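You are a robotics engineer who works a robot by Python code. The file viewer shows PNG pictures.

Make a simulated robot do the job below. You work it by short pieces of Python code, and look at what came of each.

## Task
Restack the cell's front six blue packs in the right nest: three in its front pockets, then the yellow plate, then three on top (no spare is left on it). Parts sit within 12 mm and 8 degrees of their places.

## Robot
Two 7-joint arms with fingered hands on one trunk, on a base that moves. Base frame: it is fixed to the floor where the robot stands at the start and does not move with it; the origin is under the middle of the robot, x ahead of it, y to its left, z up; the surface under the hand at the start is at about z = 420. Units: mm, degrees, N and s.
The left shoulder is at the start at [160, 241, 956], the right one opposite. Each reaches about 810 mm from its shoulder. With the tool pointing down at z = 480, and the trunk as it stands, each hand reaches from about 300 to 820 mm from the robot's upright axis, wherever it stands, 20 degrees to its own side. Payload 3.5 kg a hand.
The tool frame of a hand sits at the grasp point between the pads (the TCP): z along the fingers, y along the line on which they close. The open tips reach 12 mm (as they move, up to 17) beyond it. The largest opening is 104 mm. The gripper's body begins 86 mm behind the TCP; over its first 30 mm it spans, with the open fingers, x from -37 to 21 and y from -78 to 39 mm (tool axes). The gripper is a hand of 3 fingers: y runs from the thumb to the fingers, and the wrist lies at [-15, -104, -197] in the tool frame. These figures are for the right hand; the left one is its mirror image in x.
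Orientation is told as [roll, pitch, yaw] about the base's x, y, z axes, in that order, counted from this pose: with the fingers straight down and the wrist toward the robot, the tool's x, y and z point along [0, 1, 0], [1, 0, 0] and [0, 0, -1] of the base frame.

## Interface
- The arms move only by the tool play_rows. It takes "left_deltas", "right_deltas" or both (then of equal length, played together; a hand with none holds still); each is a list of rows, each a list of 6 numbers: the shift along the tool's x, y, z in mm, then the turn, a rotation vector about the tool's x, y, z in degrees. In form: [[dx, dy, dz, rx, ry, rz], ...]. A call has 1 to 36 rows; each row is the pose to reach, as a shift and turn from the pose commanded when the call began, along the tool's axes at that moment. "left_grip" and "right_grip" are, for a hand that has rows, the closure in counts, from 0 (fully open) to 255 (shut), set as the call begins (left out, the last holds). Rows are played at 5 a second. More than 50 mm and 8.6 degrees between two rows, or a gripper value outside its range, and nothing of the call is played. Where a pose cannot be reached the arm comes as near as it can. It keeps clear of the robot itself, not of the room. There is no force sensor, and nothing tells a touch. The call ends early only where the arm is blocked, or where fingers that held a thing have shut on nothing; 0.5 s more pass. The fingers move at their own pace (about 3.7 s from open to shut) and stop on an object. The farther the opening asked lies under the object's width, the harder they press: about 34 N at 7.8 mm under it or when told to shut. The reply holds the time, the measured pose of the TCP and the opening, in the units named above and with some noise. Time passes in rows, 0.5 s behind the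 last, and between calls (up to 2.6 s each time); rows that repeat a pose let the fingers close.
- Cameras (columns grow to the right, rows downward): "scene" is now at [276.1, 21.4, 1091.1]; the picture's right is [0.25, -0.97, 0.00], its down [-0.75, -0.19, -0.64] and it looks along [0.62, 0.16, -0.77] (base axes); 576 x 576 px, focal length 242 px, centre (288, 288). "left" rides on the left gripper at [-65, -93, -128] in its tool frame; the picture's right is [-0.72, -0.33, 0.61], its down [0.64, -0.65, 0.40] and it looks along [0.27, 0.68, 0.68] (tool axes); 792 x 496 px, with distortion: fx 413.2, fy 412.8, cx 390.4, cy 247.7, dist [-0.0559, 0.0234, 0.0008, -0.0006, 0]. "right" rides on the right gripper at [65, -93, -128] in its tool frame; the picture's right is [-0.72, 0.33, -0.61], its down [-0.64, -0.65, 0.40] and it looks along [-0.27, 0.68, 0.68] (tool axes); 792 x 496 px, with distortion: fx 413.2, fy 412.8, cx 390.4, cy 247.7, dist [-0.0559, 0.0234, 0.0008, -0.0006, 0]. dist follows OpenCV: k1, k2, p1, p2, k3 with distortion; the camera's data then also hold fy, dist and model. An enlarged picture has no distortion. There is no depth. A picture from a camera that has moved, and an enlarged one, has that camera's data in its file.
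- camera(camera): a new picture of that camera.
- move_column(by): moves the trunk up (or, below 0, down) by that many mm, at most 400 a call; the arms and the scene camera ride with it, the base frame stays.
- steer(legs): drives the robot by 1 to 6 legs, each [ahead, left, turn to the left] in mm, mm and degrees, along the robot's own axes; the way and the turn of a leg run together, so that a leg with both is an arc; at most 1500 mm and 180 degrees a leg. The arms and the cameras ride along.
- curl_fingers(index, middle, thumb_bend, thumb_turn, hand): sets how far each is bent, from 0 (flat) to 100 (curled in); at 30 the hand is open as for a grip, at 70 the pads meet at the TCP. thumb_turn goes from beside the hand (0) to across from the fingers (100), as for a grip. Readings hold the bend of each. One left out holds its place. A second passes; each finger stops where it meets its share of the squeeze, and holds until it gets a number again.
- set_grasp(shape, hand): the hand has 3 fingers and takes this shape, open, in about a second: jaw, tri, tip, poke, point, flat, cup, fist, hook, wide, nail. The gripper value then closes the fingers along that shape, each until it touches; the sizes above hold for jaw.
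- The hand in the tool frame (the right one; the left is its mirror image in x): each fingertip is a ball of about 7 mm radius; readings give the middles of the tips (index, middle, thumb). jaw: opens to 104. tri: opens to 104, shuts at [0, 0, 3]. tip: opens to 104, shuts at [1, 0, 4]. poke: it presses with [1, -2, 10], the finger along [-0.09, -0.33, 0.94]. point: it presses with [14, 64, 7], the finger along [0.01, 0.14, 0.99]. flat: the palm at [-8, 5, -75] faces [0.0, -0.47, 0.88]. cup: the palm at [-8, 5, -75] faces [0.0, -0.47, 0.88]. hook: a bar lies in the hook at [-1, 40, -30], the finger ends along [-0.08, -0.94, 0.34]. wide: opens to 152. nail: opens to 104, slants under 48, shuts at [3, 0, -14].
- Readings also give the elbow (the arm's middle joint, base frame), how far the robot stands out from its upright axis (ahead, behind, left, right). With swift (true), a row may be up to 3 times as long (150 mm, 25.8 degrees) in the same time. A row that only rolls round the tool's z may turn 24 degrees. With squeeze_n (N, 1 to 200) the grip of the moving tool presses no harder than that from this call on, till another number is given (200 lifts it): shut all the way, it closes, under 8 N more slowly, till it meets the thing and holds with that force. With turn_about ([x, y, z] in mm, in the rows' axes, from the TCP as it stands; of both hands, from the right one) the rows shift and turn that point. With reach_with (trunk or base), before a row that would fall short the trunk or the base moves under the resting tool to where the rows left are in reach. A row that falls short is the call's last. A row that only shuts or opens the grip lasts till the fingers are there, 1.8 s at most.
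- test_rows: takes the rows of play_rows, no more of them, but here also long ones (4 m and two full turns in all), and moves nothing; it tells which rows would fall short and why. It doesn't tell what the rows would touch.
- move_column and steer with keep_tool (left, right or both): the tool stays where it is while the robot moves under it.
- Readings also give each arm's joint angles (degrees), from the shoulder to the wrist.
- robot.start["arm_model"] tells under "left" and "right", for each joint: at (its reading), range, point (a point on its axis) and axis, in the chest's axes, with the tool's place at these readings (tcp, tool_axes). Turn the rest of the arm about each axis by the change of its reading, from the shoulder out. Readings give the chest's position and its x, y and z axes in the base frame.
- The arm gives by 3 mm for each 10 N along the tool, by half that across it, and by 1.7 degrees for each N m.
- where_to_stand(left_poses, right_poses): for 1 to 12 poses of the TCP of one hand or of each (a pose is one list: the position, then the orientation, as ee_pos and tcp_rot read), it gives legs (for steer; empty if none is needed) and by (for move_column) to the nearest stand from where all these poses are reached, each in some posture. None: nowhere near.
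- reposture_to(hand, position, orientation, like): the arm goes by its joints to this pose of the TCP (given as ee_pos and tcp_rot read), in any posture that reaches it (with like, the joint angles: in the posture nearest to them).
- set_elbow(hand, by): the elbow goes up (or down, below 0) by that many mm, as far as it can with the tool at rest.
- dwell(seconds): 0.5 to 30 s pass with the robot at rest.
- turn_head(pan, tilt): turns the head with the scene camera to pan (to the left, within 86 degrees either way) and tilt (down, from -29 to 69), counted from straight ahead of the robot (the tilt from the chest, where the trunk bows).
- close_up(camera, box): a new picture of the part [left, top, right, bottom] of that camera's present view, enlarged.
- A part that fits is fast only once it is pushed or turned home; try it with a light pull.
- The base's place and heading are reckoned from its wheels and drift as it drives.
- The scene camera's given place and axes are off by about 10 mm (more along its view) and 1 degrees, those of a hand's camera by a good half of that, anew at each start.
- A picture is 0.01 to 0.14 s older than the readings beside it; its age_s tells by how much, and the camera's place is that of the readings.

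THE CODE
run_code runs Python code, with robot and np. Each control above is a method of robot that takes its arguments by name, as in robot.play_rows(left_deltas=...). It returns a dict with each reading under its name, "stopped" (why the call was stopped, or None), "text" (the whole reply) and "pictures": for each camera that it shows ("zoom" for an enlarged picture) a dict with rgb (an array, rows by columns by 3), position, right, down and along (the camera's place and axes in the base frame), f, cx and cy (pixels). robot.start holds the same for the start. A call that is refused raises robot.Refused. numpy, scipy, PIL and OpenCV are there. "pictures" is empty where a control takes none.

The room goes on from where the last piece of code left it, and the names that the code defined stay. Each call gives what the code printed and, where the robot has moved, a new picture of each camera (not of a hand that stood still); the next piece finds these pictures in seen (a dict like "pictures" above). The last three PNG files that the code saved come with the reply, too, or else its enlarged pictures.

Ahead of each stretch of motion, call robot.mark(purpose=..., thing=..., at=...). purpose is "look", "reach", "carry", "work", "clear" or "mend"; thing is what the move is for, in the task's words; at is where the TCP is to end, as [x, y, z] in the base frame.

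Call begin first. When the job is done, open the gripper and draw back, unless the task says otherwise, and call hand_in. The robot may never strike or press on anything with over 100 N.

Request:
begin()

```text
The code runs in /workdir/runs/start0.
time_s: 0.0
left_ee_pos: [373.2, 456.7, 696.9]
left_tcp_rot: [-0.1, -0.1, 0.0]
left_width: 103.4
left_shape: jaw
left_bend: [30.0, 30.0, 30.0, 97.0]
left_fingertips: [[-6.8, 57.6, 2.9], [10.5, 59.6, 4.0], [0.3, -59.6, 1.5]]
left_joint angles: [-23.9, 38.7, 59.9, 137.9, 66.9, -76.2, 0.6]
left_elbow: [9.4, 447.3, 796.2]
right_ee_pos: [565.4, 74.8, 731.7]
right_tcp_rot: [0.0, 0.0, 0.0]
right_width: 103.7
right_shape: jaw
right_bend: [30.0, 30.0, 30.0, 97.0]
right_fingertips: [[6.1, 58.3, 3.1], [-10.7, 58.3, 4.1], [0.7, -59.1, 2.2]]
right_joint angles: [88.8, -1.6, -71.2, 97.8, -152.3, 107.2, -102.3]
right_elbow: [435.1, -203.4, 838.8]
trunk travel left (down, up): [-58.0, 696.0]
robot x, y, heading: [-1.1, -1.7, 0.0]
stands out: [641.0, 240.0, 533.0, 299.0]
chest position: [143.0, -0.4, 963.4]
chest axes: [[0.9188, 0.0, -0.3947], [0.0, 1.0, 0.0], [0.3947, 0.0, 0.9188]]
head pan, tilt: [14.3, 50.5]
at 0 s; pictures: scene, right, left
```

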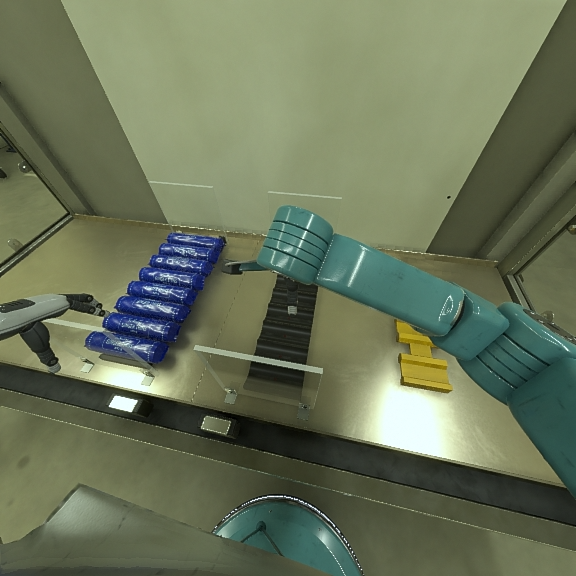

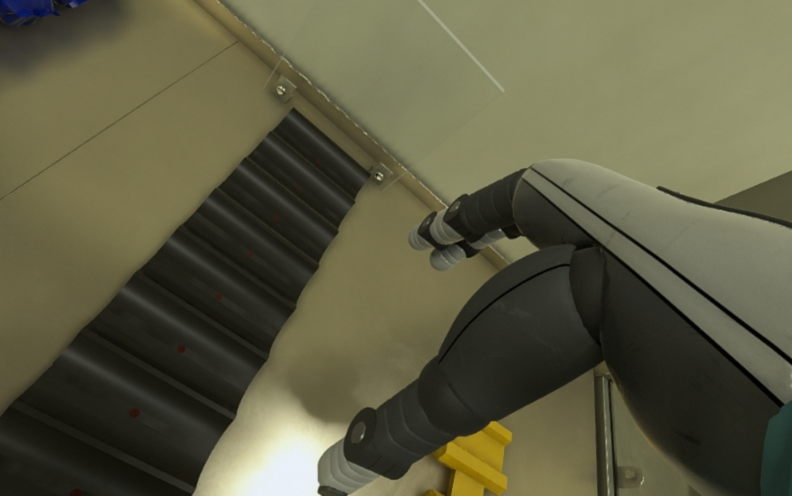

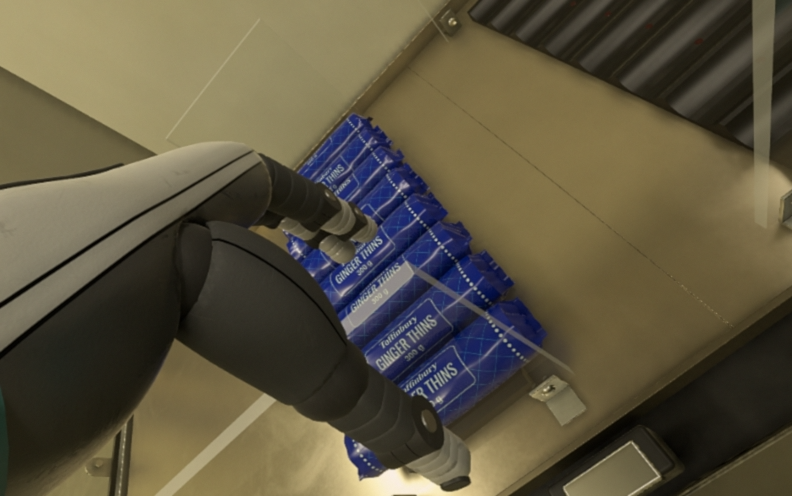

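```python
from PIL import Image
import cv2
print(robot.start.keys())
print(robot.start['arm_model'])
for k,v in robot.start['pictures'].items():
    print(k,{a:b for a,b in v.items() if a!='rgb'})
z1=robot.close_up(camera='scene',box=[60,200,260,400])
z2=robot.close_up(camera='scene',box=[180,250,360,430])
z3=robot.close_up(camera='scene',box=[370,300,470,400])
for z in (z1,z2,z3):
    print(z['text'], z['pictures']['zoom']['rgb'].shape)
```

```text
dict_keys(['stopped', 'text', 'time_s', 'left_ee_pos', 'left_tcp_rot', 'left_width', 'left_shape', 'left_bend', 'left_fingertips', 'left_joint angles', 'left_elbow', 'right_ee_pos', 'right_tcp_rot', 'right_width', 'right_shape', 'right_bend', 'right_fingertips', 'right_joint angles', 'right_elbow', 'trunk travel left (down, up)', 'robot x, y, heading', 'stands out', 'chest position', 'chest axes', 'head pan, tilt', 'pictures', 'arm_model'])
{'left': {'at': [-23.9, 38.66, 59.88, 137.86, 66.85, -76.18, 0.58], 'range': [[-66.0, 170.0], [-23.0, 147.0], [-147.0, 147.0], [2.0, 144.0], [-164.0, 164.0], [-115.0, 115.0], [-172.0, 172.0]], 'point': [[20.0, 173.5, 0.0], [20.0, 240.5, 0.0], [-8.6, 297.0, -64.6], [-55.9, 448.3, -207.0], [13.8, 473.9, -150.0], [144.3, 472.0, -12.9], [192.0, 471.9, -40.2]], 'axis': [[0.0, -1.0, 0.0], [0.9143, 0.0, -0.4051], [0.3164, -0.6247, 0.7139], [0.6638, -0.3919, -0.637], [-0.6893, 0.0101, -0.7244], [-0.006, -0.9999, -0.0082], [-0.8681, 0.0011, 0.4964]], 'slides': [False, False, False, False, False, False, False], 'tcp': [318.1, 456.6, -152.9], 'tool_axes': [[0.0009, 1.0, -0.0006], [0.9189, -0.0006, 0.3946], [0.3946, -0.0009, -0.9189]]}, 'right': {'at': [88.78, -1.62, -71.16, 97.77, -152.3, 107.17, -102.31], 'range': [[-66.0, 170.0], [-23.0, 147.0], [-147.0, 147.0], [2.0, 144.0], [-164.0, 164.0], [-115.0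, 115.0], [-172.0, 172.0]], 'point': [[20.0, -173.5, 0.0], [20.0, -240.5, 0.0], [110.4, -238.0, -1.9], [320.8, -204.8, 2.9], [335.4, -117.2, 32.3], [306.1, 59.6, 93.5], [353.9, 59.5, 66.2]], 'axis': [[0.0, -1.0, 0.0], [-0.0213, 0.0, -0.9998], [0.9994, 0.0282, -0.0212], [0.0292, -0.3228, 0.946], [-0.1548, 0.9336, 0.3233], [-0.485, 0.2133, -0.8481], [0.8681, -0.0003, -0.4964]], 'slides': [False, False, False, False, False, False, False], 'tcp': [479.9, 74.6, -46.5], 'tool_axes': [[0.0003, 1.0, -0.0002], [0.9189, -0.0002, 0.3945], [0.3945, -0.0002, -0.9189]]}}
scene {'position': array([ 276.1,   21.4, 1091.1]), 'right': array([ 0.2477, -0.9688,  0.    ]), 'down': array([-0.7479, -0.1912, -0.6356]), 'along': array([ 0.6158,  0.1574, -0.772 ]), 'f': 242.5, 'cx': 288.0, 'cy': 288.0, 'age_s': 0.128}
right {'position': array([471.7, 138.2, 860.6]), 'right': array([ 0.3252, -0.7195,  0.6137]), 'down': array([-0.6537, -0.6399, -0.4038]), 'along': array([ 0.6832, -0.2698, -0.6785]), 'f': 413.2, 'cx': 390.4, 'cy': 247.7, 'fy': 412.8, 'dist': array([-0.0559,  0.0234,  0.0008, -0.0006,  0.    ]), 'model': 'radial', 'age_s': 0.113}
left {'position': array([280.9, 392.2, 827.6]), 'right': array([-0.328 , -0.7197, -0.6118]), 'down': array([-0.6523,  0.6411, -0.4045]), 'along': array([ 0.6833,  0.2665, -0.6798]), 'f': 413.2, 'cx': 390.4, 'cy': 247.7, 'fy': 412.8, 'dist': array([-0.0559,  0.0234,  0.0008, -0.0006,  0.    ]), 'model': 'radial', 'age_s': 0.14}
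2.88 times; it has an f, cx and cy of its own (576, 576, 3)
3.20 times; it has an f, cx and cy of its own (576, 576, 3)
5.76 times; it has an f, cx and cy of its own (576, 576, 3)
at 0 s; pictures: 002_zoom.png, 003_zoom.png, 004_zoom.png
```

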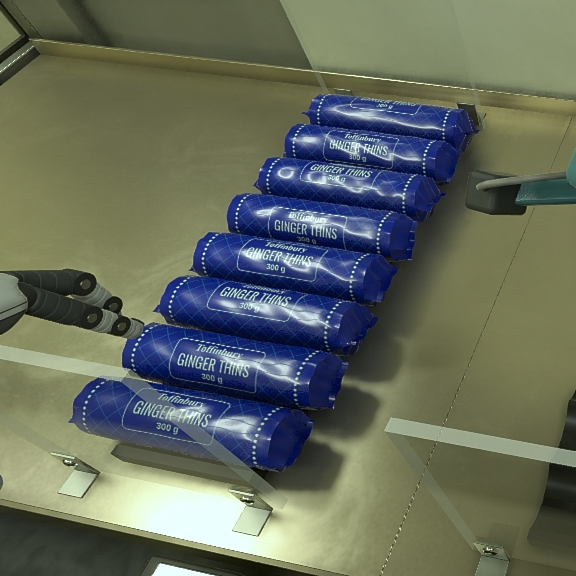

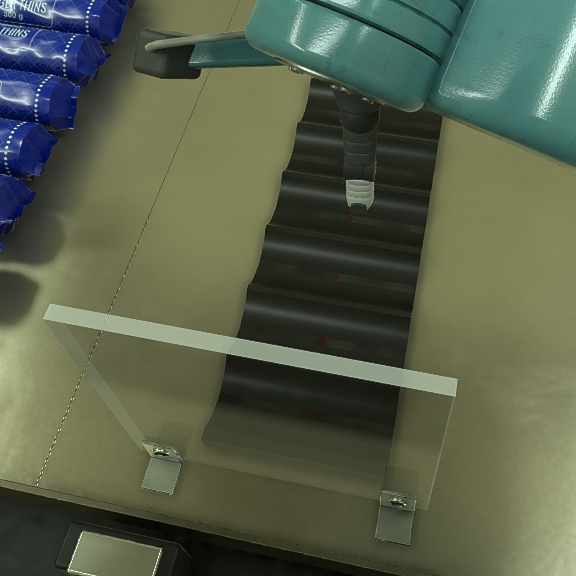

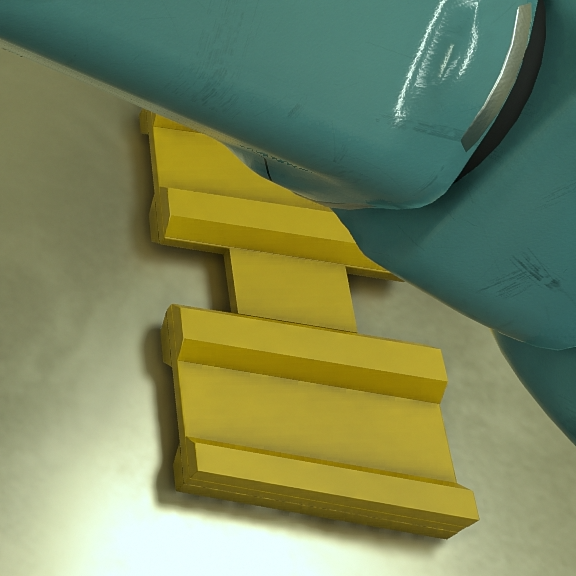

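```python
import os
def ray(p,u,v):
    fy=p.get('fy',p['f'])
    if 'dist' in p and p['dist'] is not None and np.any(p['dist']):
        K=np.array([[p['f'],0,p['cx']],[0,fy,p['cy']],[0,0,1.]])
        x,y=cv2.undistortPoints(np.array([[[u,v]]],float),K,np.array(p['dist'],float))[0,0]
    else:
        x=(u-p['cx'])/p['f'];y=(v-p['cy'])/fy
    d=np.array(p['along'])+x*np.array(p['right'])+y*np.array(p['down'])
    return np.array(p['position'],float),d/np.linalg.norm(d)
def onz(p,u,v,z):
    o,d=ray(p,u,v);return o+d*(z-o[2])/d[2]
def proj(p,P):
    P=np.atleast_2d(np.array(P,float))-np.array(p['position'])
    x=P@p['right']/(P@p['along']);y=P@p['down']/(P@p['along'])
    if 'dist' in p and p['dist'] is not None and np.any(p['dist']):
        k1,k2,p1,p2,k3=p['dist'];r2=x*x+y*y;c=1+k1*r2+k2*r2**2+k3*r2**3
        x,y=x*c+2*p1*x*y+p2*(r2+2*x*x),y*c+p1*(r2+2*y*y)+2*p2*x*y
    return np.stack([p['cx']+p['f']*x,p['cy']+p.get('fy',p['f'])*y],-1).squeeze()
def tri(obs):
    A=np.zeros((3,3));b=np.zeros(3);rs=[]
    for p,u,v in obs:
        o,d=ray(p,u,v);M=np.eye(3)-np.outer(d,d);A+=M;b+=M@o;rs.append((o,d))
    X=np.linalg.solve(A,b)
    return X.round(1),[round(float(np.linalg.norm(np.cross(X-o,d))),1) for o,d in rs]
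S0=robot.start['pictures']
Z1,Z2,Z3=[z['pictures']['zoom'] for z in (z1,z2,z3)]
def cu(cam,box): return robot.close_up(camera=cam,box=box)['pictures']['zoom']
Z4=cu('right',[400,400,550,496])
Z5=cu('left',[260,90,600,496])
Z6=cu('right',[0,60,420,496])
for Z in (Z4,Z5,Z6): print(Z['rgb'].shape,{a:b for a,b in Z.items() if a!='rgb'})
```

```text
(498, 792, 3) {'position': array([471.7, 138.2, 860.6]), 'right': array([ 0.3252, -0.7195,  0.6137]), 'down': array([-0.6537, -0.6399, -0.4038]), 'along': array([ 0.6832, -0.2698, -0.6785]), 'f': 2045.0, 'cx': -32.6, 'cy': -759.6, 'age_s': 0.113}
(498, 792, 3) {'position': array([280.9, 392.2, 827.6]), 'right': array([-0.328 , -0.7197, -0.6118]), 'down': array([-0.6523,  0.6411, -0.4045]), 'along': array([ 0.6833,  0.2665, -0.6798]), 'f': 494.4, 'cx': 346.6, 'cy': 192.9, 'age_s': 0.14}
(498, 792, 3) {'position': array([471.7, 138.2, 860.6]), 'right': array([ 0.3252, -0.7195,  0.6137]), 'down': array([-0.6537, -0.6399, -0.4038]), 'along': array([ 0.6832, -0.2698, -0.6785]), 'f': 456.8, 'cx': 465.3, 'cy': 215.1, 'age_s': 0.113}
at 0 s; pictures: 005_zoom.png, 006_zoom.png, 007_zoom.png
```

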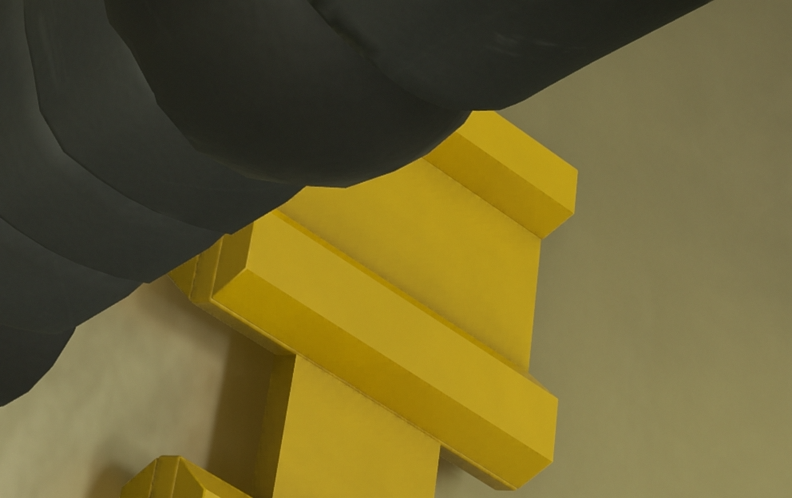

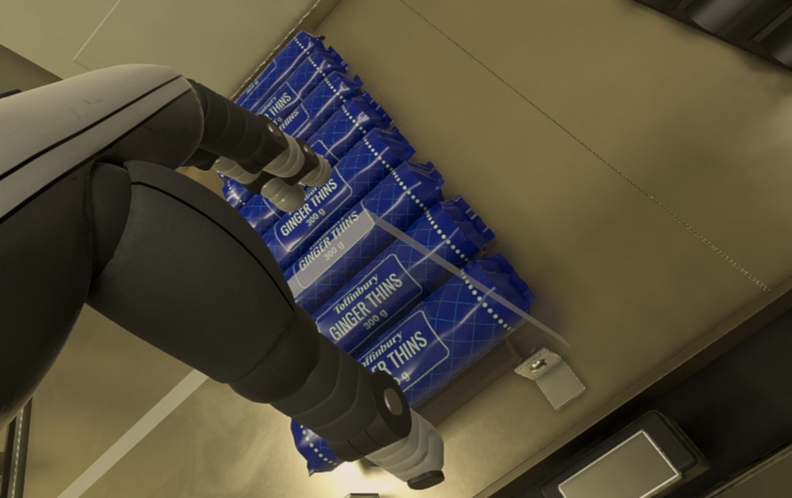

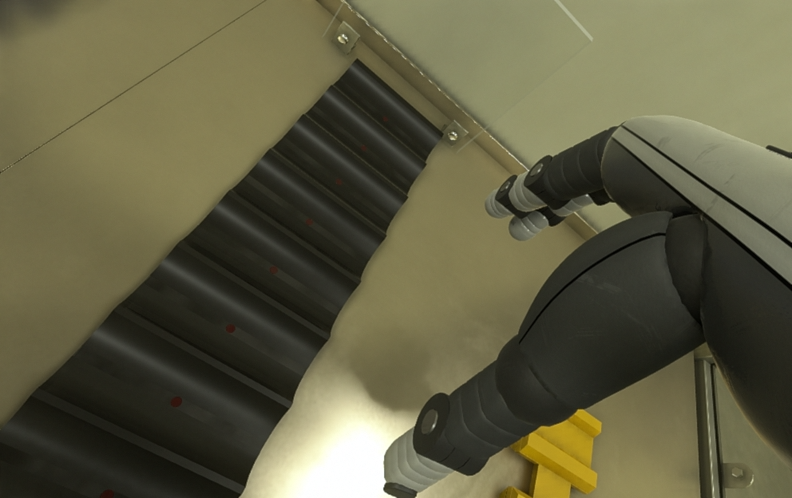

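```python
np.set_printoptions(precision=1,suppress=True)
print('dots scene',[onz(Z2,u,v,428) for u,v in [(305,411),(321.5,341.5),(336.5,276.5),(350,217)]])
print('dots right',[onz(Z6,u,v,428) for u,v in [(108,494),(176.5,402),(231,328.5),(276,269),(310,222),(340,183),(365,149),(388,120)]])
# plate
print('plate ridge3 top near-left corner',tri([(Z3,168,215),(Z4,246,268)]))
print('plate ridge3 top far-left corner',tri([(Z3,168,187),(Z4,254,222)]))
print('waist far left top',tri([(Z3,230,249),(Z4,296,355)]))
print('waist far right top',tri([(Z3,346,266),(Z4,440,444)]))
print('ridge2 top far-left',tri([(Z3,180,306),(Z4,178,456)]))
print('left guard top right corner',tri([(S0['scene'],109,333),(Z5,373,211)]))
print('bracket screw',tri([(Z1,247,496),(Z5,536,364)]))
print('bracket corner',tri([(Z1,259,535),(Z5,586,391)]))
print('bracket corner',tri([(Z1,233,530),(Z5,557,410)]))
```

```text
dots scene [array([489. , 111.3, 428. ]), array([552. , 114.2, 428. ]), array([618.1, 117.7, 428. ]), array([685.8, 121.6, 428. ])]
dots right [array([480.8, 108.1, 428. ]), array([545.5, 111.3, 428. ]), array([611.8, 114.6, 428. ]), array([679.6, 117.4, 428. ]), array([744.2, 121.3, 428. ]), array([809.9, 123.7, 428. ]), array([876.5, 127.2, 428. ]), array([945.2, 129. , 428. ])]
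plate ridge3 top near-left corner (array([ 670.5, -201.7,  469.7]), [3.1, 3.1])
plate ridge3 top far-left corner (array([ 682.5, -200.5,  472.2]), [5.3, 5.3])
waist far left top (array([ 667. , -235.5,  456.2]), [3.4, 3.4])
waist far right top (array([ 671.3, -290.1,  455.6]), [3.9, 3.9])
ridge2 top far-left (array([ 632.9, -212.3,  450. ]), [3.7, 3.7])
left guard top right corner (array([429.2, 447.7, 648.4]), [8.8, 8.8])
bracket screw (array([419.6, 479.7, 398.6]), [3.5, 3.5])
bracket corner (array([392.4, 463.6, 369.1]), [5.4, 5.4])
bracket corner (array([391.1, 492.3, 368.6]), [4.5, 4.5])
at 0 s; pictures: none, as the robot has not moved
```

```python
Z7=cu('scene',[75,300,175,400])
Z8=cu('left',[440,230,600,440])
Z9=cu('scene',[20,280,120,380])
```

```text
at 0 s; pictures: 008_zoom.png, 009_zoom.png, 010_zoom.png
```

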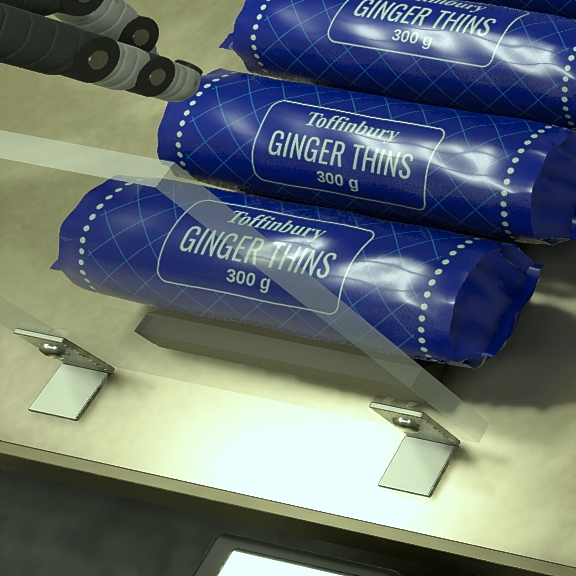

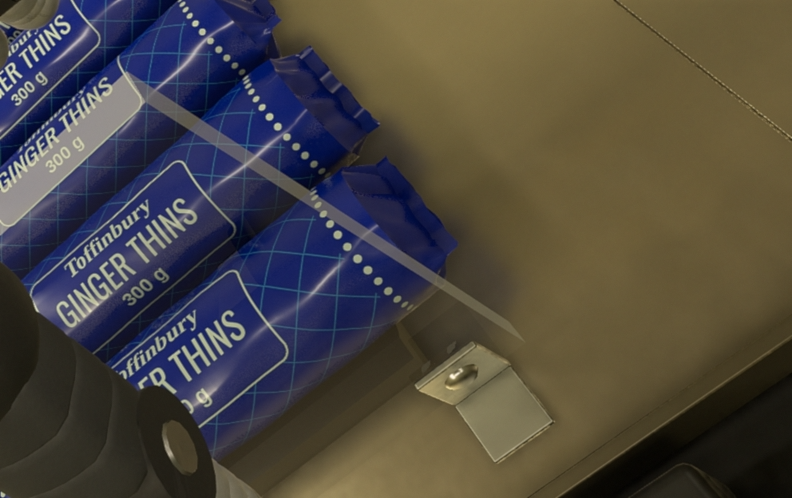

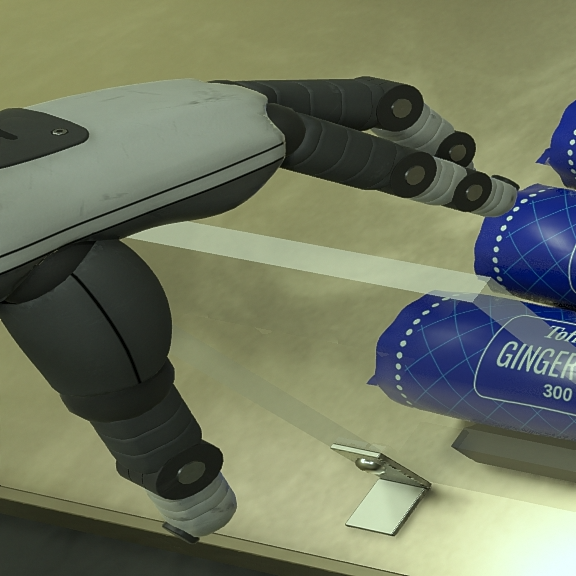

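```python
Z10=cu('left',[400,0,620,138])
Z11=cu('left',[600,0,792,250])
Z12=cu('right',[220,20,440,200])
```

```text
at 0 s; pictures: 011_zoom.png, 012_zoom.png, 013_zoom.png
```

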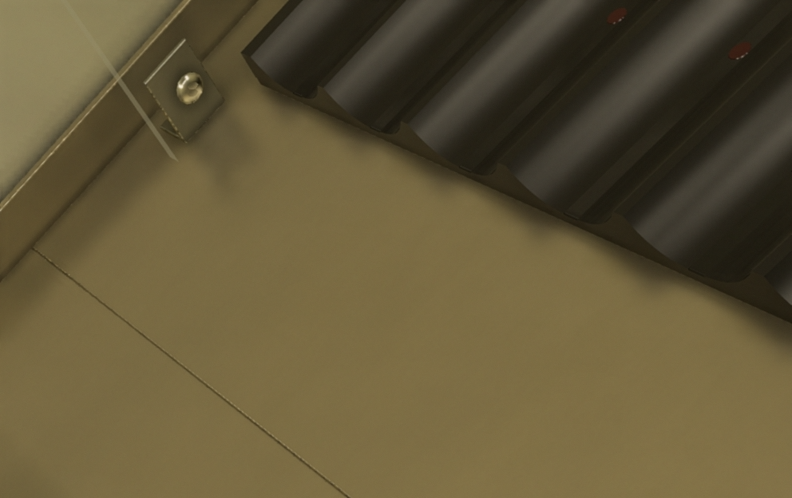

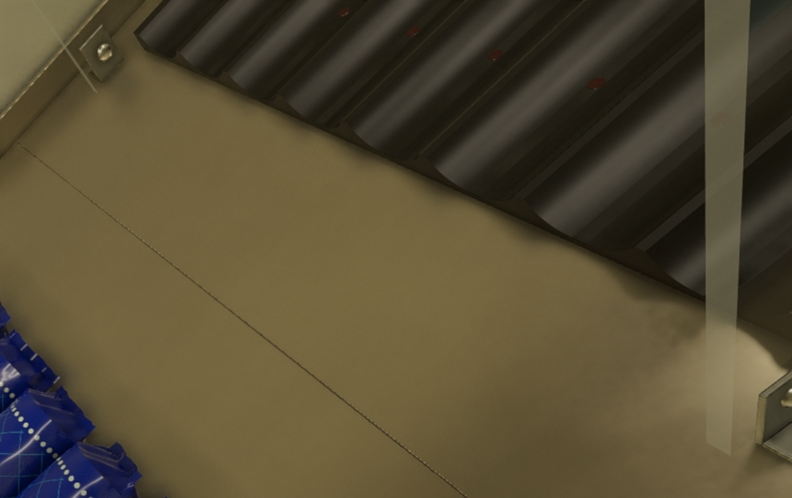

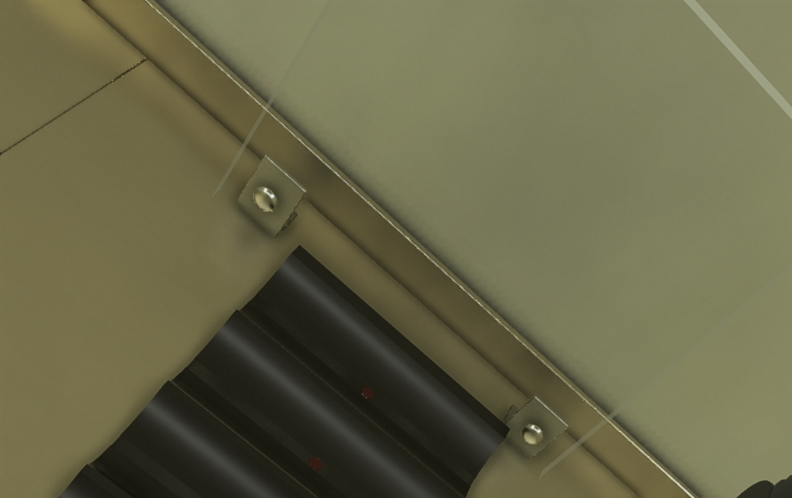

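```python
Z13=cu('scene',[185,335,281,431])
Z14=cu('scene',[240,330,336,426])
Z15=cu('scene',[140,170,280,310])
```

```text
at 0 s; pictures: 014_zoom.png, 015_zoom.png, 016_zoom.png
```

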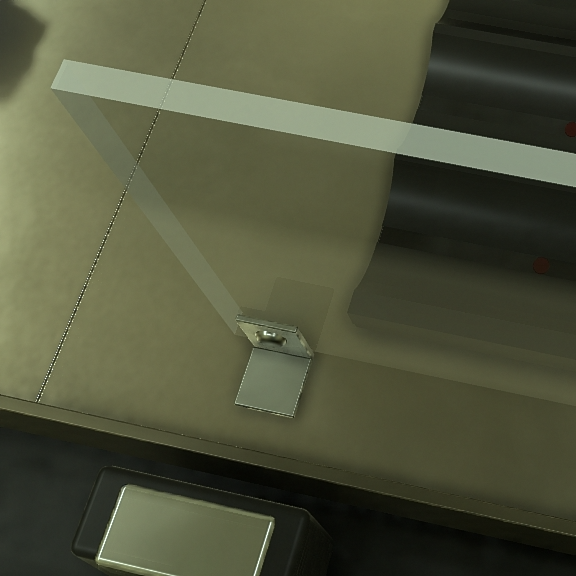

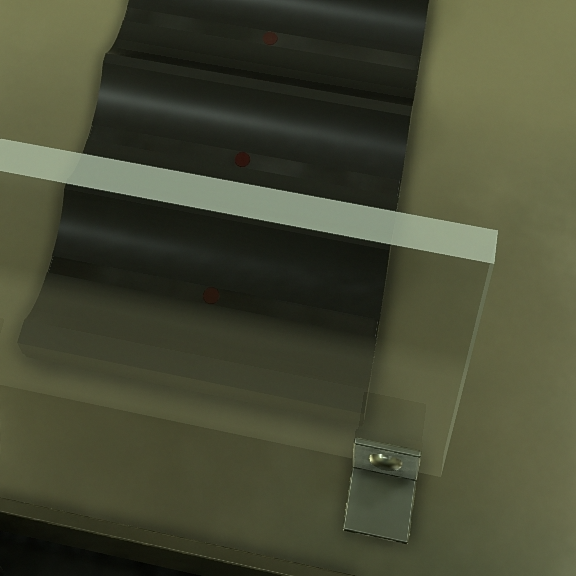

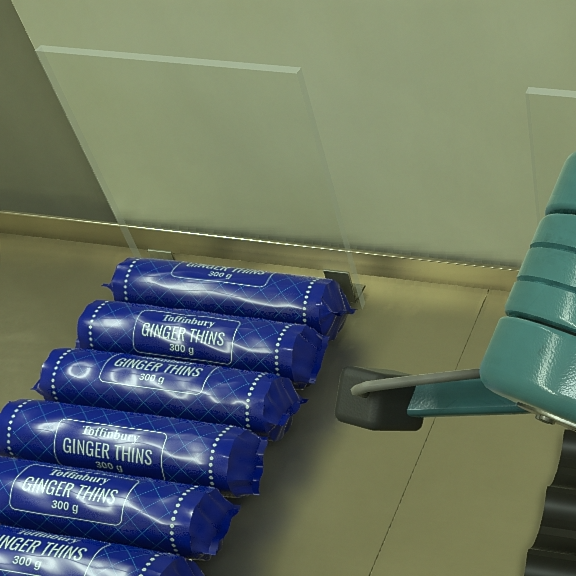

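```python
from scipy.optimize import least_squares
from scipy.spatial.transform import Rotation as Ro
print([onz(Z11,u,v,428) for u,v in [(596,84),(496,55),(413,32),(344,12)]])
for Z in (Z1,Z2,Z3,Z7,Z9,Z13,Z14,Z15,S0['scene']): Z['cam']='scene'
for Z in (Z4,Z6,Z12,S0['right']): Z['cam']='right'
for Z in (Z5,Z8,Z10,Z11,S0['left']): Z['cam']='left'
def corr(p,c):
    R=np.stack([p['right'],p['down'],p['along']],1)
    q=dict(p);q['position']=np.array(p['position'])+R@c[:3]
    R2=R@Ro.from_rotvec(np.radians(c[3:])).as_matrix()
    q['right'],q['down'],q['along']=R2.T
    return q
OBS={
'seam_far':[(Z10,34,249),(Z12,146,60),(Z15,488,288)],
'screwRL':[(Z10,189,88),(Z12,265,200)],
'nestRL':[(Z10,242,52),(Z12,299,245)],
'dot1':[(Z14,210.5,296),(Z6,108,495)],
'dot2':[(Z14,242.5,159.5),(Z6,176.5,402)],
'dot3':[(Z14,271.5,38),(Z6,231,328.5),(Z11,596,84)],
'dot4':[(Z2,350,217),(Z6,276,269),(Z11,496,55)],
'dot5':[(Z6,310,222),(Z10,740,51)],
'dot6':[(Z6,340,183),(Z10,617,16)],
'gRbl':[(Z11,731,456),(Z13,234,335)],
'gLbr':[(Z7,478,443),(Z8,524,343)],
'gLtr_far':[(Z7,172,165),(Z8,134,76)],
'gLtr_near':[(Z7,153,190),(Z8,143,103)],
'brA':[(Z7,379,486),(Z8,497,462)],
'brB':[(Z7,430,496),(Z8,553,424)],
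'brC':[(Z7,370,405),(Z8,416,385)],
'p1':[(Z3,168,215),(Z4,246,268)],
'p2':[(Z3,168,187),(Z4,254,222)],
'p3':[(Z3,230,249),(Z4,296,355)],
'p4':[(Z3,346,266),(Z4,440,444)],
'p5':[(Z3,180,306),(Z4,178,456)],
'gRrear_tr':[(S0['scene'],341,197.5),(S0['right'],503,91)],
'gLrear_tr':[(Z15,300,70)],
'gRrear_tl':[(Z15,527,90),(S0['left'],259,19)],
}
for k,o in OBS.items():
    if len(o)>1: print(k,tri(o))
print(tri([(Z15,300,70),(S0['left'],259,19)]),tri([(Z15,37,48),(S0['left'],166,139)]))
```

```text
[array([606. , 129.4, 428. ]), array([671.7, 132.6, 428. ]), array([737.2, 136.5, 428. ]), array([803.1, 139.8, 428. ])]
seam_far (array([1058.5,  353.4,  400.8]), [0.6, 1.3, 1.8])
screwRL (array([1008.6,  245.5,  426.4]), [1.2, 1.2])
nestRL (array([1005. ,  215.9,  421.6]), [0.6, 0.6])
dot1 (array([480.2, 108.8, 447.4]), [0.3, 0.3])
dot2 (array([542.2, 112. , 450.9]), [0.9, 0.9])
dot3 (array([620.4, 117.2, 413.1]), [5.5, 5.0, 2.3])
dot4 (array([690.1, 120.4, 412.3]), [5.6, 4.6, 2.3])
dot5 (array([759.8, 121.7, 406.4]), [2.1, 2.1])
dot6 (array([830.7, 124.2, 404.5]), [2.3, 2.3])
gRbl (array([425.7, 240.1, 401.4]), [4.8, 4.8])
gLbr (array([421.6, 452. , 375.9]), [3.1, 3.1])
gLtr_far (array([429.3, 450.1, 656.3]), [3.9, 3.9])
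gLtr_near (array([420.1, 450.7, 656. ]), [4.9, 4.9])
brA (array([390.9, 492.2, 368.8]), [3.8, 3.8])
brB (array([391.9, 462.9, 370.9]), [4.5, 4.5])
brC (array([419.3, 494.1, 410.2]), [1.6, 1.6])
p1 (array([ 670.5, -201.7,  469.7]), [3.1, 3.1])
p2 (array([ 682.5, -200.5,  472.2]), [5.3, 5.3])
p3 (array([ 667. , -235.5,  456.2]), [3.4, 3.4])
p4 (array([ 671.3, -290.1,  455.6]), [3.9, 3.9])
p5 (array([ 632.9, -212.3,  450. ]), [3.7, 3.7])
gRrear_tr (array([983.1,  30.9, 688.1]), [5.2, 5.2])
gRrear_tl (array([1250.4,  434.8,  569.9]), [85.7, 85.7])
(array([988.7, 473.5, 669.8]), [4.3, 4.3]) (array([969.7, 714.5, 668.6]), [5.8, 5.8])
at 0 s; pictures: none, as the robot has not moved
```

```python
OBS['gLrear_tr']=[(Z15,300,70),(S0['left'],259,19)]
OBS['gLrear_tl']=[(Z15,37,48),(S0['left'],166,139)]
del OBS['gRrear_tl']
R0=np.array([[0,1,0],[1,0,0],[0,0,-1.]]).T
def rotm(rpy): return Ro.from_euler('xyz',rpy,degrees=True).as_matrix()@R0
def rpy(R): return Ro.from_matrix(R@R0.T).as_euler('xyz',degrees=True)
st=robot.start
Lt=[np.array(st['left_ee_pos'])+rotm(st['left_tcp_rot'])@np.array(t) for t in st['left_fingertips']]
Rt=[np.array(st['right_ee_pos'])+rotm(st['right_tcp_rot'])@np.array(t) for t in st['right_fingertips']]
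print(proj(Z9,Lt),proj(Z5,Lt),proj(Z6,Rt))
names=list(OBS)
cams=['scene','left','right']
def res(x,tabw=1/10):
    C={c:x[6*i:6*i+6] for i,c in enumerate(cams)}
    zt=x[18];zd=x[19];P=dict(zip(names,x[20:].reshape(-1,3)))
    r=[]
    for k,o in OBS.items():
        for p,u,v in o:
            q=corr(p,C[p['cam']])
            r+=list((proj(q,P[k])-[u,v])/(1.5 if p['f']>600 else 1.0))
    r+=list(C['scene']/[6,6,10,.6,.6,.6]);r+=list(C['left']/[3.5,3.5,5,.35,.35,.35]);r+=list(C['right']/[3.5,3.5,5,.35,.35,.35])
    for k in ['seam_far','gRbl','gLbr']: r.append((P[k][2]-zt)/0.7)
    for k in ['brA','brB']: r.append((P[k][2]-zt-2)/1.5)
    for i in range(1,7): r.append((P['dot%d'%i][2]-zd)/0.3)
    for i in range(2,6): r+=list((P['dot%d'%(i+1)]+P['dot%d'%(i-1)]-2*P['dot%d'%i])/0.3)
    r+=list((P['gLtr_near']-P['gLbr'])[:2]/0.7)
    for k in ['gLtr_near','gRrear_tr','gLrear_tr','gLrear_tl']: r.append((P[k][2]-P['gLtr_far'][2])/1.)
    r.append((P['p3'][2]-P['p4'][2])/.5)
    r.append((zt-420)*tabw)
    return np.array(r)
x0=np.concatenate([np.zeros(18),[420,426],np.concatenate([tri(OBS[k])[0] for k in names])])
sol=least_squares(res,x0,loss='soft_l1',f_scale=2)
np.set_printoptions(precision=2,suppress=True)
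print(sol.cost,sol.x[:18].reshape(3,6),sol.x[18:20])
CAL={c:sol.x[6*i:6*i+6].copy() for i,c in enumerate(cams)}
for k,P in zip(names,sol.x[20:].reshape(-1,3)): print(k,P.round(1),[ (proj(corr(p,CAL[p['cam']]),P)-[u,v]).round(1) for p,u,v in OBS[k]])
print(proj(corr(Z9,CAL['scene']),Lt),proj(corr(Z5,CAL['left']),Lt),proj(corr(Z6,CAL['right']),Rt))
```

```text
[[421.9 208.9]
 [385.4 195.2]
 [ 92.4 539.2]] [[325.2 176.8]
 [297.4 200.8]
 [436.6 474.3]] [[486.4 194.6]
 [510.4 218.9]
 [380.3 463.6]]
25.75231484638856 [[  7.97  -1.64 -13.67  -0.46  -0.85   1.02]
 [  4.67  -1.17   0.23   0.3   -0.29  -0.06]
 [ -4.25  -5.28  -4.01  -0.21  -0.19   0.15]] [418.86 423.01]
seam_far [1033.4  350.8  418.8] [array([-1.2, -0.4]), array([0.1, 0.5]), array([-0.1,  1.4])]
screwRL [982.8 247.7 445.1] [array([0.4, 0.1]), array([ 0.1, -0.4])]
nestRL [979.  219.3 440.6] [array([-0.7, -0.2]), array([-0.2,  0.8])]
dot1 [477.7 116.2 423. ] [array([ 0.8, -0.3]), array([-0.9,  0.3])]
dot2 [544.7 119.3 423. ] [array([ 0.4, -0.1]), array([ 0.5, -0.7])]
dot3 [611.8 122.4 423. ] [array([-0.4, -0.3]), array([ 0.4, -0.2]), array([ 0.2, -0. ])]
dot4 [678.9 125.5 423. ] [array([0.1, 0.9]), array([-1.1,  0.8]), array([-0.4,  0.1])]
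dot5 [746.  128.7 423. ] [array([ 0.5, -0. ]), array([0.1, 0.1])]
dot6 [813.1 131.8 423. ] [array([ 0. , -0.8]), array([ 0.3, -0. ])]
gRbl [416.3 243.3 419.1] [array([-0.2,  0.8]), array([0.9, 0.1])]
gLbr [407.  441.8 418.9] [array([ 0.3, -0.3]), array([-0.1,  0.7])]
gLtr_far [415.6 441.5 676.2] [array([0.3, 2.6]), array([-1.3, -0.7])]
gLtr_near [406.9 442.  676.7] [array([-0.2, -2. ]), array([1.1, 0.5])]
brA [376.9 475.9 420.7] [array([-0.1, -0.2]), array([0.2, 0. ])]
brB [378.3 450.3 419.4] [array([-1.6,  0.6]), array([ 0.2, -1.4])]
brC [403.  477.4 458.9] [array([-0. , -1.1]), array([0.6, 0.5])]
p1 [ 674.4 -209.7  448.9] [array([ 0.5, -1.5]), array([-0.5,  0.4])]
p2 [ 686.4 -209.3  448.9] [array([-1.1,  6.1]), array([ 1.1, -1. ])]
p3 [ 669.9 -244.2  435.4] [array([ 0.4, -1.1]), array([-0.4,  0.4])]
p4 [ 673.3 -300.1  435.4] [array([ 0.3, -0.6]), array([-0.3,  0.2])]
p5 [ 634.5 -220.3  428.2] [array([-0.4,  0.8]), array([ 0.3, -0.3])]
gRrear_tr [1003.4   29.2  676.2] [array([0.4, 0.3]), array([-0.1, -0.2])]
gLrear_tr [982.7 469.8 676.2] [array([-0.9, -1. ]), array([ 1.1, -0. ])]
gLrear_tl [968.6 713.5 676.2] [array([0.1, 0.1]), array([-0.1,  0.1])]
[[468.25 215.03]
 [433.24 202.45]
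 [167.99 533.32]] [[316.61 182.05]
 [289.07 205.96]
 [421.34 482.91]] [[496.61 204.53]
 [520.   228.04]
 [399.78 472.02]]
at 0 s; pictures: none, as the robot has not moved
```

```python
TIPS=[(Z6,Rt[0],498,205),(Z6,Rt[1],523,227),(Z6,Rt[2],401,475),(Z5,Lt[0],317,175),(Z5,Lt[1],288,197),(Z5,Lt[2],423,468),(Z9,Lt[0],497,200),(Z9,Lt[2],206,510)]
def res2(x):
    r=list(res(x))
    C={c:x[6*i:6*i+6] for i,c in enumerate(cams)}
    for p,P,u,v in TIPS: r+=list((proj(corr(p,C[p['cam']]),P)-[u,v])/4)
    return np.array(r)
sol=least_squares(res2,sol.x,loss='soft_l1',f_scale=2)
print(sol.cost,sol.x[:18].reshape(3,6),sol.x[18:20])
CAL={c:sol.x[6*i:6*i+6].copy() for i,c in enumerate(cams)}
PT=dict(zip(names,sol.x[20:].reshape(-1,3)))
for k,P in PT.items(): print(k,P.round(1),[ (proj(corr(p,CAL[p['cam']]),P)-[u,v]).round(1) for p,u,v in OBS[k]])
print([ (proj(corr(p,CAL[p['cam']]),P)-[u,v]).round(1) for p,P,u,v in TIPS])
def cc(p): return corr(p,CAL[p['cam']])
print('300g pack2',tri([(cc(Z7),337,182),(cc(Z8),146,291)]))
print('Toff pack2',tri([(cc(Z7),352,128),(cc(Z8),109,237)]))
print('S pack1',tri([(cc(Z7),325,266),(cc(Z8),232,327)]))
print('crimp pack1',tri([(cc(Z7),543,265),(cc(Z8),388,158)]),tri([(cc(Z7),482,368),(cc(Z8),458,245)]))
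```

```text
40.03224520881038 [[  4.16   0.29 -18.01  -0.38  -1.     0.73]
 [  4.45   1.62  -5.37   0.06  -0.44  -0.28]
 [ -3.81  -6.54  -9.51  -0.16  -0.57  -0.06]] [423.54 426.91]
seam_far [1024.7  356.1  423.4] [array([-1.1, -0.8]), array([0.1, 0.1]), array([-0.2,  2.3])]
screwRL [975.5 253.1 449.1] [array([0.5, 0.1]), array([ 0.1, -0.5])]
nestRL [971.8 224.8 444.6] [array([-0.6, -0.2]), array([-0.1,  0.6])]
dot1 [473.  119.2 426.9] [array([ 1.1, -0.6]), array([-1. ,  0.3])]
dot2 [539.8 122.6 426.9] [array([ 0.7, -0.4]), array([ 0.3, -0.4])]
dot3 [606.7 126.1 426.9] [array([-0.1, -0.4]), array([0.2, 0.1]), array([-0. ,  0.1])]
dot4 [673.7 129.6 426.9] [array([0.2, 1. ]), array([-1.2,  1.1]), array([-0.6,  0.2])]
dot5 [740.5 133.1 426.9] [array([0.4, 0.2]), array([-0.1,  0. ])]
dot6 [807.4 136.5 426.9] [array([ 0.1, -0.7]), array([ 0.2, -0.1])]
gRbl [410.8 245.5 423.8] [array([0., 1.]), array([ 0.8, -0.4])]
gLbr [400.2 442.9 423.7] [array([ 0.4, -0.3]), array([0.4, 1. ])]
gLtr_far [408.3 442.3 680.5] [array([0.6, 2.3]), array([-1.2, -0.5])]
gLtr_near [399.8 442.8 681. ] [array([ 0.3, -2.7]), array([0.8, 0.8])]
brA [370.1 476.8 425.5] [array([-0. , -0.5]), array([0.3, 0.2])]
brB [371.8 451.3 424.1] [array([-1.5,  0.3]), array([ 0.3, -1.2])]
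brC [396.  478.3 463.9] [array([-0. , -1.4]), array([0.7, 0.6])]
p1 [ 671.4 -205.2  452.2] [array([ 0.6, -1.5]), array([-0.5,  0.4])]
p2 [ 683.3 -204.8  452.2] [array([-1.1,  6.1]), array([ 1.2, -1. ])]
p3 [ 667.1 -239.8  438.4] [array([ 0.5, -0.9]), array([-0.4,  0.3])]
p4 [ 670.9 -295.6  438.4] [array([ 0.1, -0.4]), array([-0.1,  0.2])]
p5 [ 631.5 -216.   431.7] [array([-0.4,  0.8]), array([ 0.3, -0.2])]
gRrear_tr [994.6  35.8 680.4] [array([0.1, 0.8]), array([ 0.2, -0.3])]
gLrear_tr [973.6 474.5 680.2] [array([-0.8, -0.7]), array([ 0.7, -0.3])]
gLrear_tl [957.8 716.9 680.4] [array([0.3, 0.3]), array([-0.5, -0. ])]
[array([0.1, 2.9]), array([-2.1,  3.8]), array([ 2.1, -9.1]), array([ 2.4, -1.1]), array([4.5, 0.3]), array([-3.6, -9.5]), array([-3.9,  4.2]), array([-7.5,  5.9])]
300g pack2 (array([490.2, 559.3, 474.9]), [0.2, 0.2])
Toff pack2 (array([513.4, 557.2, 492.1]), [0.1, 0.1])
S pack1 (array([444.3, 523.6, 489.3]), [0.2, 0.2])
crimp pack1 (array([478.9, 438.6, 461. ]), [0.6, 0.6]) (array([425.1, 434.3, 469.2]), [2.5, 2.5])
at 0 s; pictures: none, as the robot has not moved
```

```python
from PIL import ImageDraw
# pack 2 ring dots in Z7 and silhouettes
def cyl_hit(p,u,v,c,a,r):
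    o,d=ray(p,u,v);w=o-c;w=w-a*(w@a);dd=d-a*(d@a)
    A=dd@dd;B=2*w@dd;C=w@w-r*r;D=B*B-4*A*C
    t=(-B-np.sqrt(max(D,0)))/(2*A);return o+t*d
def linedist(p,u,v,c,a):
    o,d=ray(p,u,v);n=np.cross(d,a);return abs((o-c)@n)/np.linalg.norm(n)
def up(p,box,s,name):
    im=Image.fromarray(p['rgb']).crop(box).resize(((box[2]-box[0])*s,(box[3]-box[1])*s),Image.LANCZOS);im.save(name);return im
def dots(p,box):
    im=p['rgb'].astype(int);m=((im[...,0]>95)&(im[...,1]>110)&(im[...,2]>95)).astype(np.uint8)
    n,l,s,c=cv2.connectedComponentsWithStats(m)
    return [(c[i].round(1),s[i,4]) for i in range(1,n) if 5<s[i,4]<90 and box[0]<c[i][0]<box[2] and box[1]<c[i][1]<box[3]]
for p,b in [(Z7,(170,70,220,170)),(Z7,(495,120,560,235)),(Z7,(415,235,480,360)),(Z8,(240,70,330,180)),(Z8,(305,185,415,312))]:
    print([(tuple(map(float,a)),int(n)) for a,n in dots(p,b)])
```

```text
[((173.9, 77.2), 21), ((215.4, 79.6), 15), ((206.7, 85.3), 23), ((198.8, 93.4), 20), ((192.2, 102.5), 21), ((186.4, 112.4), 26), ((181.9, 122.6), 25), ((179.0, 133.7), 24), ((178.0, 144.5), 22), ((179.2, 154.1), 17), ((182.0, 163.0), 9)]
[((547.7, 126.5), 11), ((540.8, 130.8), 16), ((533.9, 135.6), 21), ((526.9, 142.2), 23), ((520.5, 150.4), 23), ((541.1, 153.6), 21), ((514.8, 159.7), 29), ((510.0, 170.4), 34), ((528.4, 189.4), 34), ((503.0, 203.5), 24), ((503.5, 213.7), 24), ((504.8, 223.6), 16)]
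[((468.5, 241.5), 12), ((460.5, 246.0), 20), ((452.5, 252.5), 24), ((445.0, 261.5), 28), ((438.0, 271.4), 33), ((431.3, 282.1), 41), ((426.8, 294.1), 40), ((443.4, 300.3), 89), ((421.4, 317.8), 32), ((420.6, 329.4), 28), ((421.4, 340.1), 27), ((423.6, 349.2), 20), ((427.7, 355.4), 9)]
[((245.3, 77.5), 10), ((246.1, 81.2), 13), ((247.8, 85.4), 20), ((250.8, 91.3), 28), ((255.6, 98.5), 31), ((261.9, 106.9), 39), ((269.0, 116.3), 46), ((277.4, 126.3), 49), ((295.7, 146.2), 37), ((304.5, 154.9), 34)]
[((312.3, 192.5), 13), ((314.1, 197.4), 27), ((317.5, 204.5), 36), ((323.1, 213.2), 41), ((329.7, 223.4), 49), ((367.5, 232.1), 29), ((337.4, 234.4), 56), ((346.9, 246.5), 57), ((357.1, 258.4), 60), ((367.4, 269.7), 57), ((377.6, 280.8), 45), ((387.8, 290.7), 46), ((396.8, 298.5), 31)]
at 0 s; pictures: none, as the robot has not moved
```

```python
r2s=[(547.7,126.5),(540.8,130.8),(533.9,135.6),(526.9,142.2),(520.5,150.4),(514.8,159.7),(510,170.4),(503,203.5),(503.5,213.7),(504.8,223.6)]
r2l=[(245.3,77.5),(246.1,81.2),(247.8,85.4),(250.8,91.3),(255.6,98.5),(261.9,106.9),(269,116.3),(277.4,126.3),(295.7,146.2),(304.5,154.9)]
r2s2=[(215.4,79.6),(206.7,85.3),(198.8,93.4),(192.2,102.5),(186.4,112.4),(181.9,122.6),(179,133.7),(178,144.5),(179.2,154.1),(182,163)]
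r1s=[(468.5,241.5),(460.5,246),(452.5,252.5),(445,261.5),(438,271.4),(431.3,282.1),(426.8,294.1),(421.4,317.8),(420.6,329.4),(421.4,340.1),(423.6,349.2),(427.7,355.4)]
r1l=[(312.3,192.5),(314.1,197.4),(317.5,204.5),(323.1,213.2),(329.7,223.4),(337.4,234.4),(346.9,246.5),(357.1,258.4),(367.4,269.7),(377.6,280.8),(387.8,290.7),(396.8,298.5)]
th=np.radians(2.9);AX=np.array([-np.sin(th),np.cos(th),0]);EX=np.array([np.cos(th),np.sin(th),0])
def ringres(x,sets):
    c=x[:3];r=[]
    for p,pts in sets:
        for u,v in pts:
            o,d=ray(p,u,v);P=o+d*((c-o)@AX)/(d@AX);r.append(np.linalg.norm(P-c)-x[3])
    return r
for sets,c0 in [([(cc(Z7),r2s),(cc(Z8),r2l)],[520,470,460,30]),([(cc(Z7),r1s),(cc(Z8),r1l)],[455,470,460,30])]:
    s=least_squares(ringres,c0,args=(sets,));print(s.x,np.std(s.fun))
    if c0[0]==520: x2=s.x
s=least_squares(lambda x:ringres(np.array([x[0],x[1],x2[2],x2[3]]),[(cc(Z7),r2s2)]),[515,640]);print(s.x,np.std(s.fun))
# table front edge, guard
for u,v in [(0,441),(576,563)]: print('edge',onz(cc(Z7),u,v,423.5))
print('gR br',onz(cc(Z14),441,476,423.5),'top',onz(cc(Z14),497,230,680.5),onz(cc(Z14),495,263,680.5),onz(cc(Z13),64,60,680.5),onz(cc(Z13),52,87,680.5))
for nm,(u,v,z) in dict(a=(197,474,452),b=(478,520,452),a2=(196,444,452),b2=(474,490,452),c=(181,339,452),d=(446,381,452),c2=(180,306,452),d2=(443,349,452),e=(168,215,452),e2=(168,187,452),w1=(230,249,438.4),w2=(346,266,438.4),f=(447,538,423.5),g=(181,491,423.5),h=(156,127,438.4)).items(): print(nm,onz(cc(Z3),u,v,z))
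for nm,(u,v,z) in dict(e=(246,268,452),e2=(254,222,452),r=(554,447,452),r2=(557,398,452),q=(575,209,452),q2=(578,171,452),s=(541,239,438.4)).items(): print(nm,onz(cc(Z4),u,v,z))
Z16=cu('scene',[395,345,461,411])
Z17=cu('right',[420,430,490,496])
Z18=cu('scene',[60,370,380,576])
```

```text
[520.65 465.67 459.96  30.4 ] 0.2524224126359206
[453.88 467.43 459.5   30.8 ] 0.2462937912481987
[510.33 652.07] 0.1555050730667959
edge [343.19 675.55 423.5 ]
edge [362.22 366.34 423.5 ]
gR br [424.5   2.8 423.5] top [434.17   3.48 680.5 ] [424.38   2.48 680.5 ] [420.63 245.86 680.5 ] [411.36 245.11 680.5 ]
a [ 539.22 -213.89  452.  ]
b [ 548.28 -332.48  452.  ]
a2 [ 553.15 -214.01  452.  ]
b2 [ 561.67 -332.85  452.  ]
c [ 603.65 -209.13  452.  ]
d [ 611.9  -328.22  452.  ]
c2 [ 620.99 -209.24  452.  ]
d2 [ 628.2  -329.15  452.  ]
e [ 670.62 -205.02  452.  ]
e2 [ 687.25 -205.48  452.  ]
w1 [ 666.56 -239.59  438.4 ]
w2 [ 670.65 -295.59  438.4 ]
f [ 548.73 -332.75  423.5 ]
g [ 541.23 -216.32  423.5 ]
h [ 732.54 -204.83  438.4 ]
e [ 671.68 -205.53  452.  ]
e2 [ 683.01 -204.54  452.  ]
r [ 682.99 -323.54  452.  ]
r2 [ 695.16 -322.21  452.  ]
q [ 746.93 -319.34  452.  ]
q2 [ 757.97 -318.47  452.  ]
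s [ 740.45 -322.23  438.4 ]
at 0 s; pictures: 017_zoom.png, 018_zoom.png, 019_zoom.png
```

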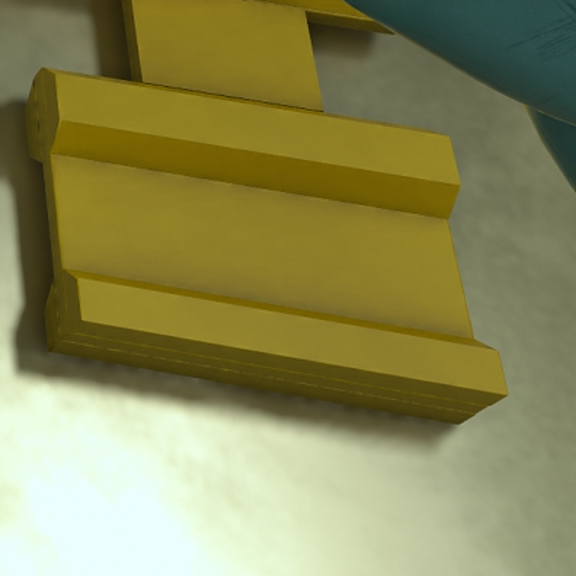

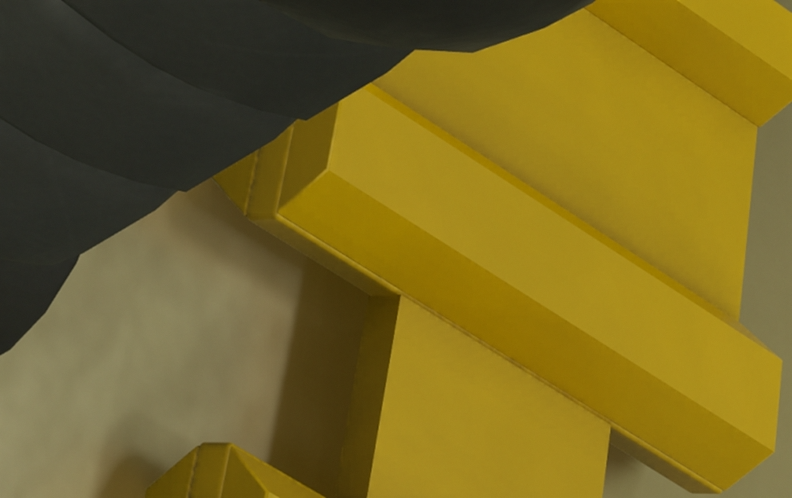

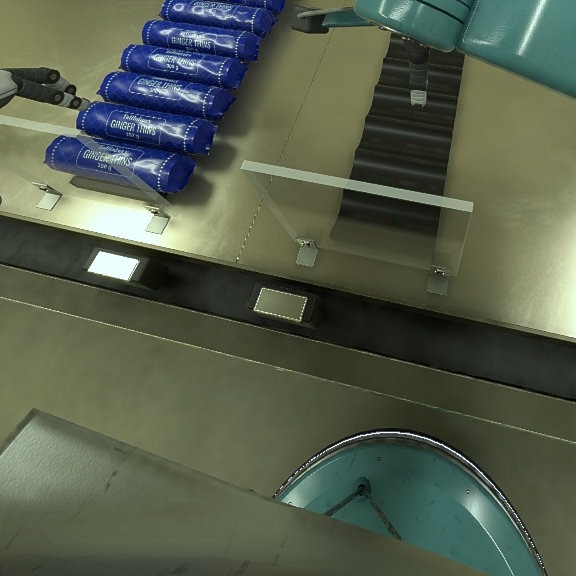

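```python
Z19=cu('left',[230,130,400,280])
Z20=cu('left',[170,210,490,496])
Z21=cu('scene',[210,195,350,335])
```

```text
at 0 s; pictures: 020_zoom.png, 021_zoom.png, 022_zoom.png
```

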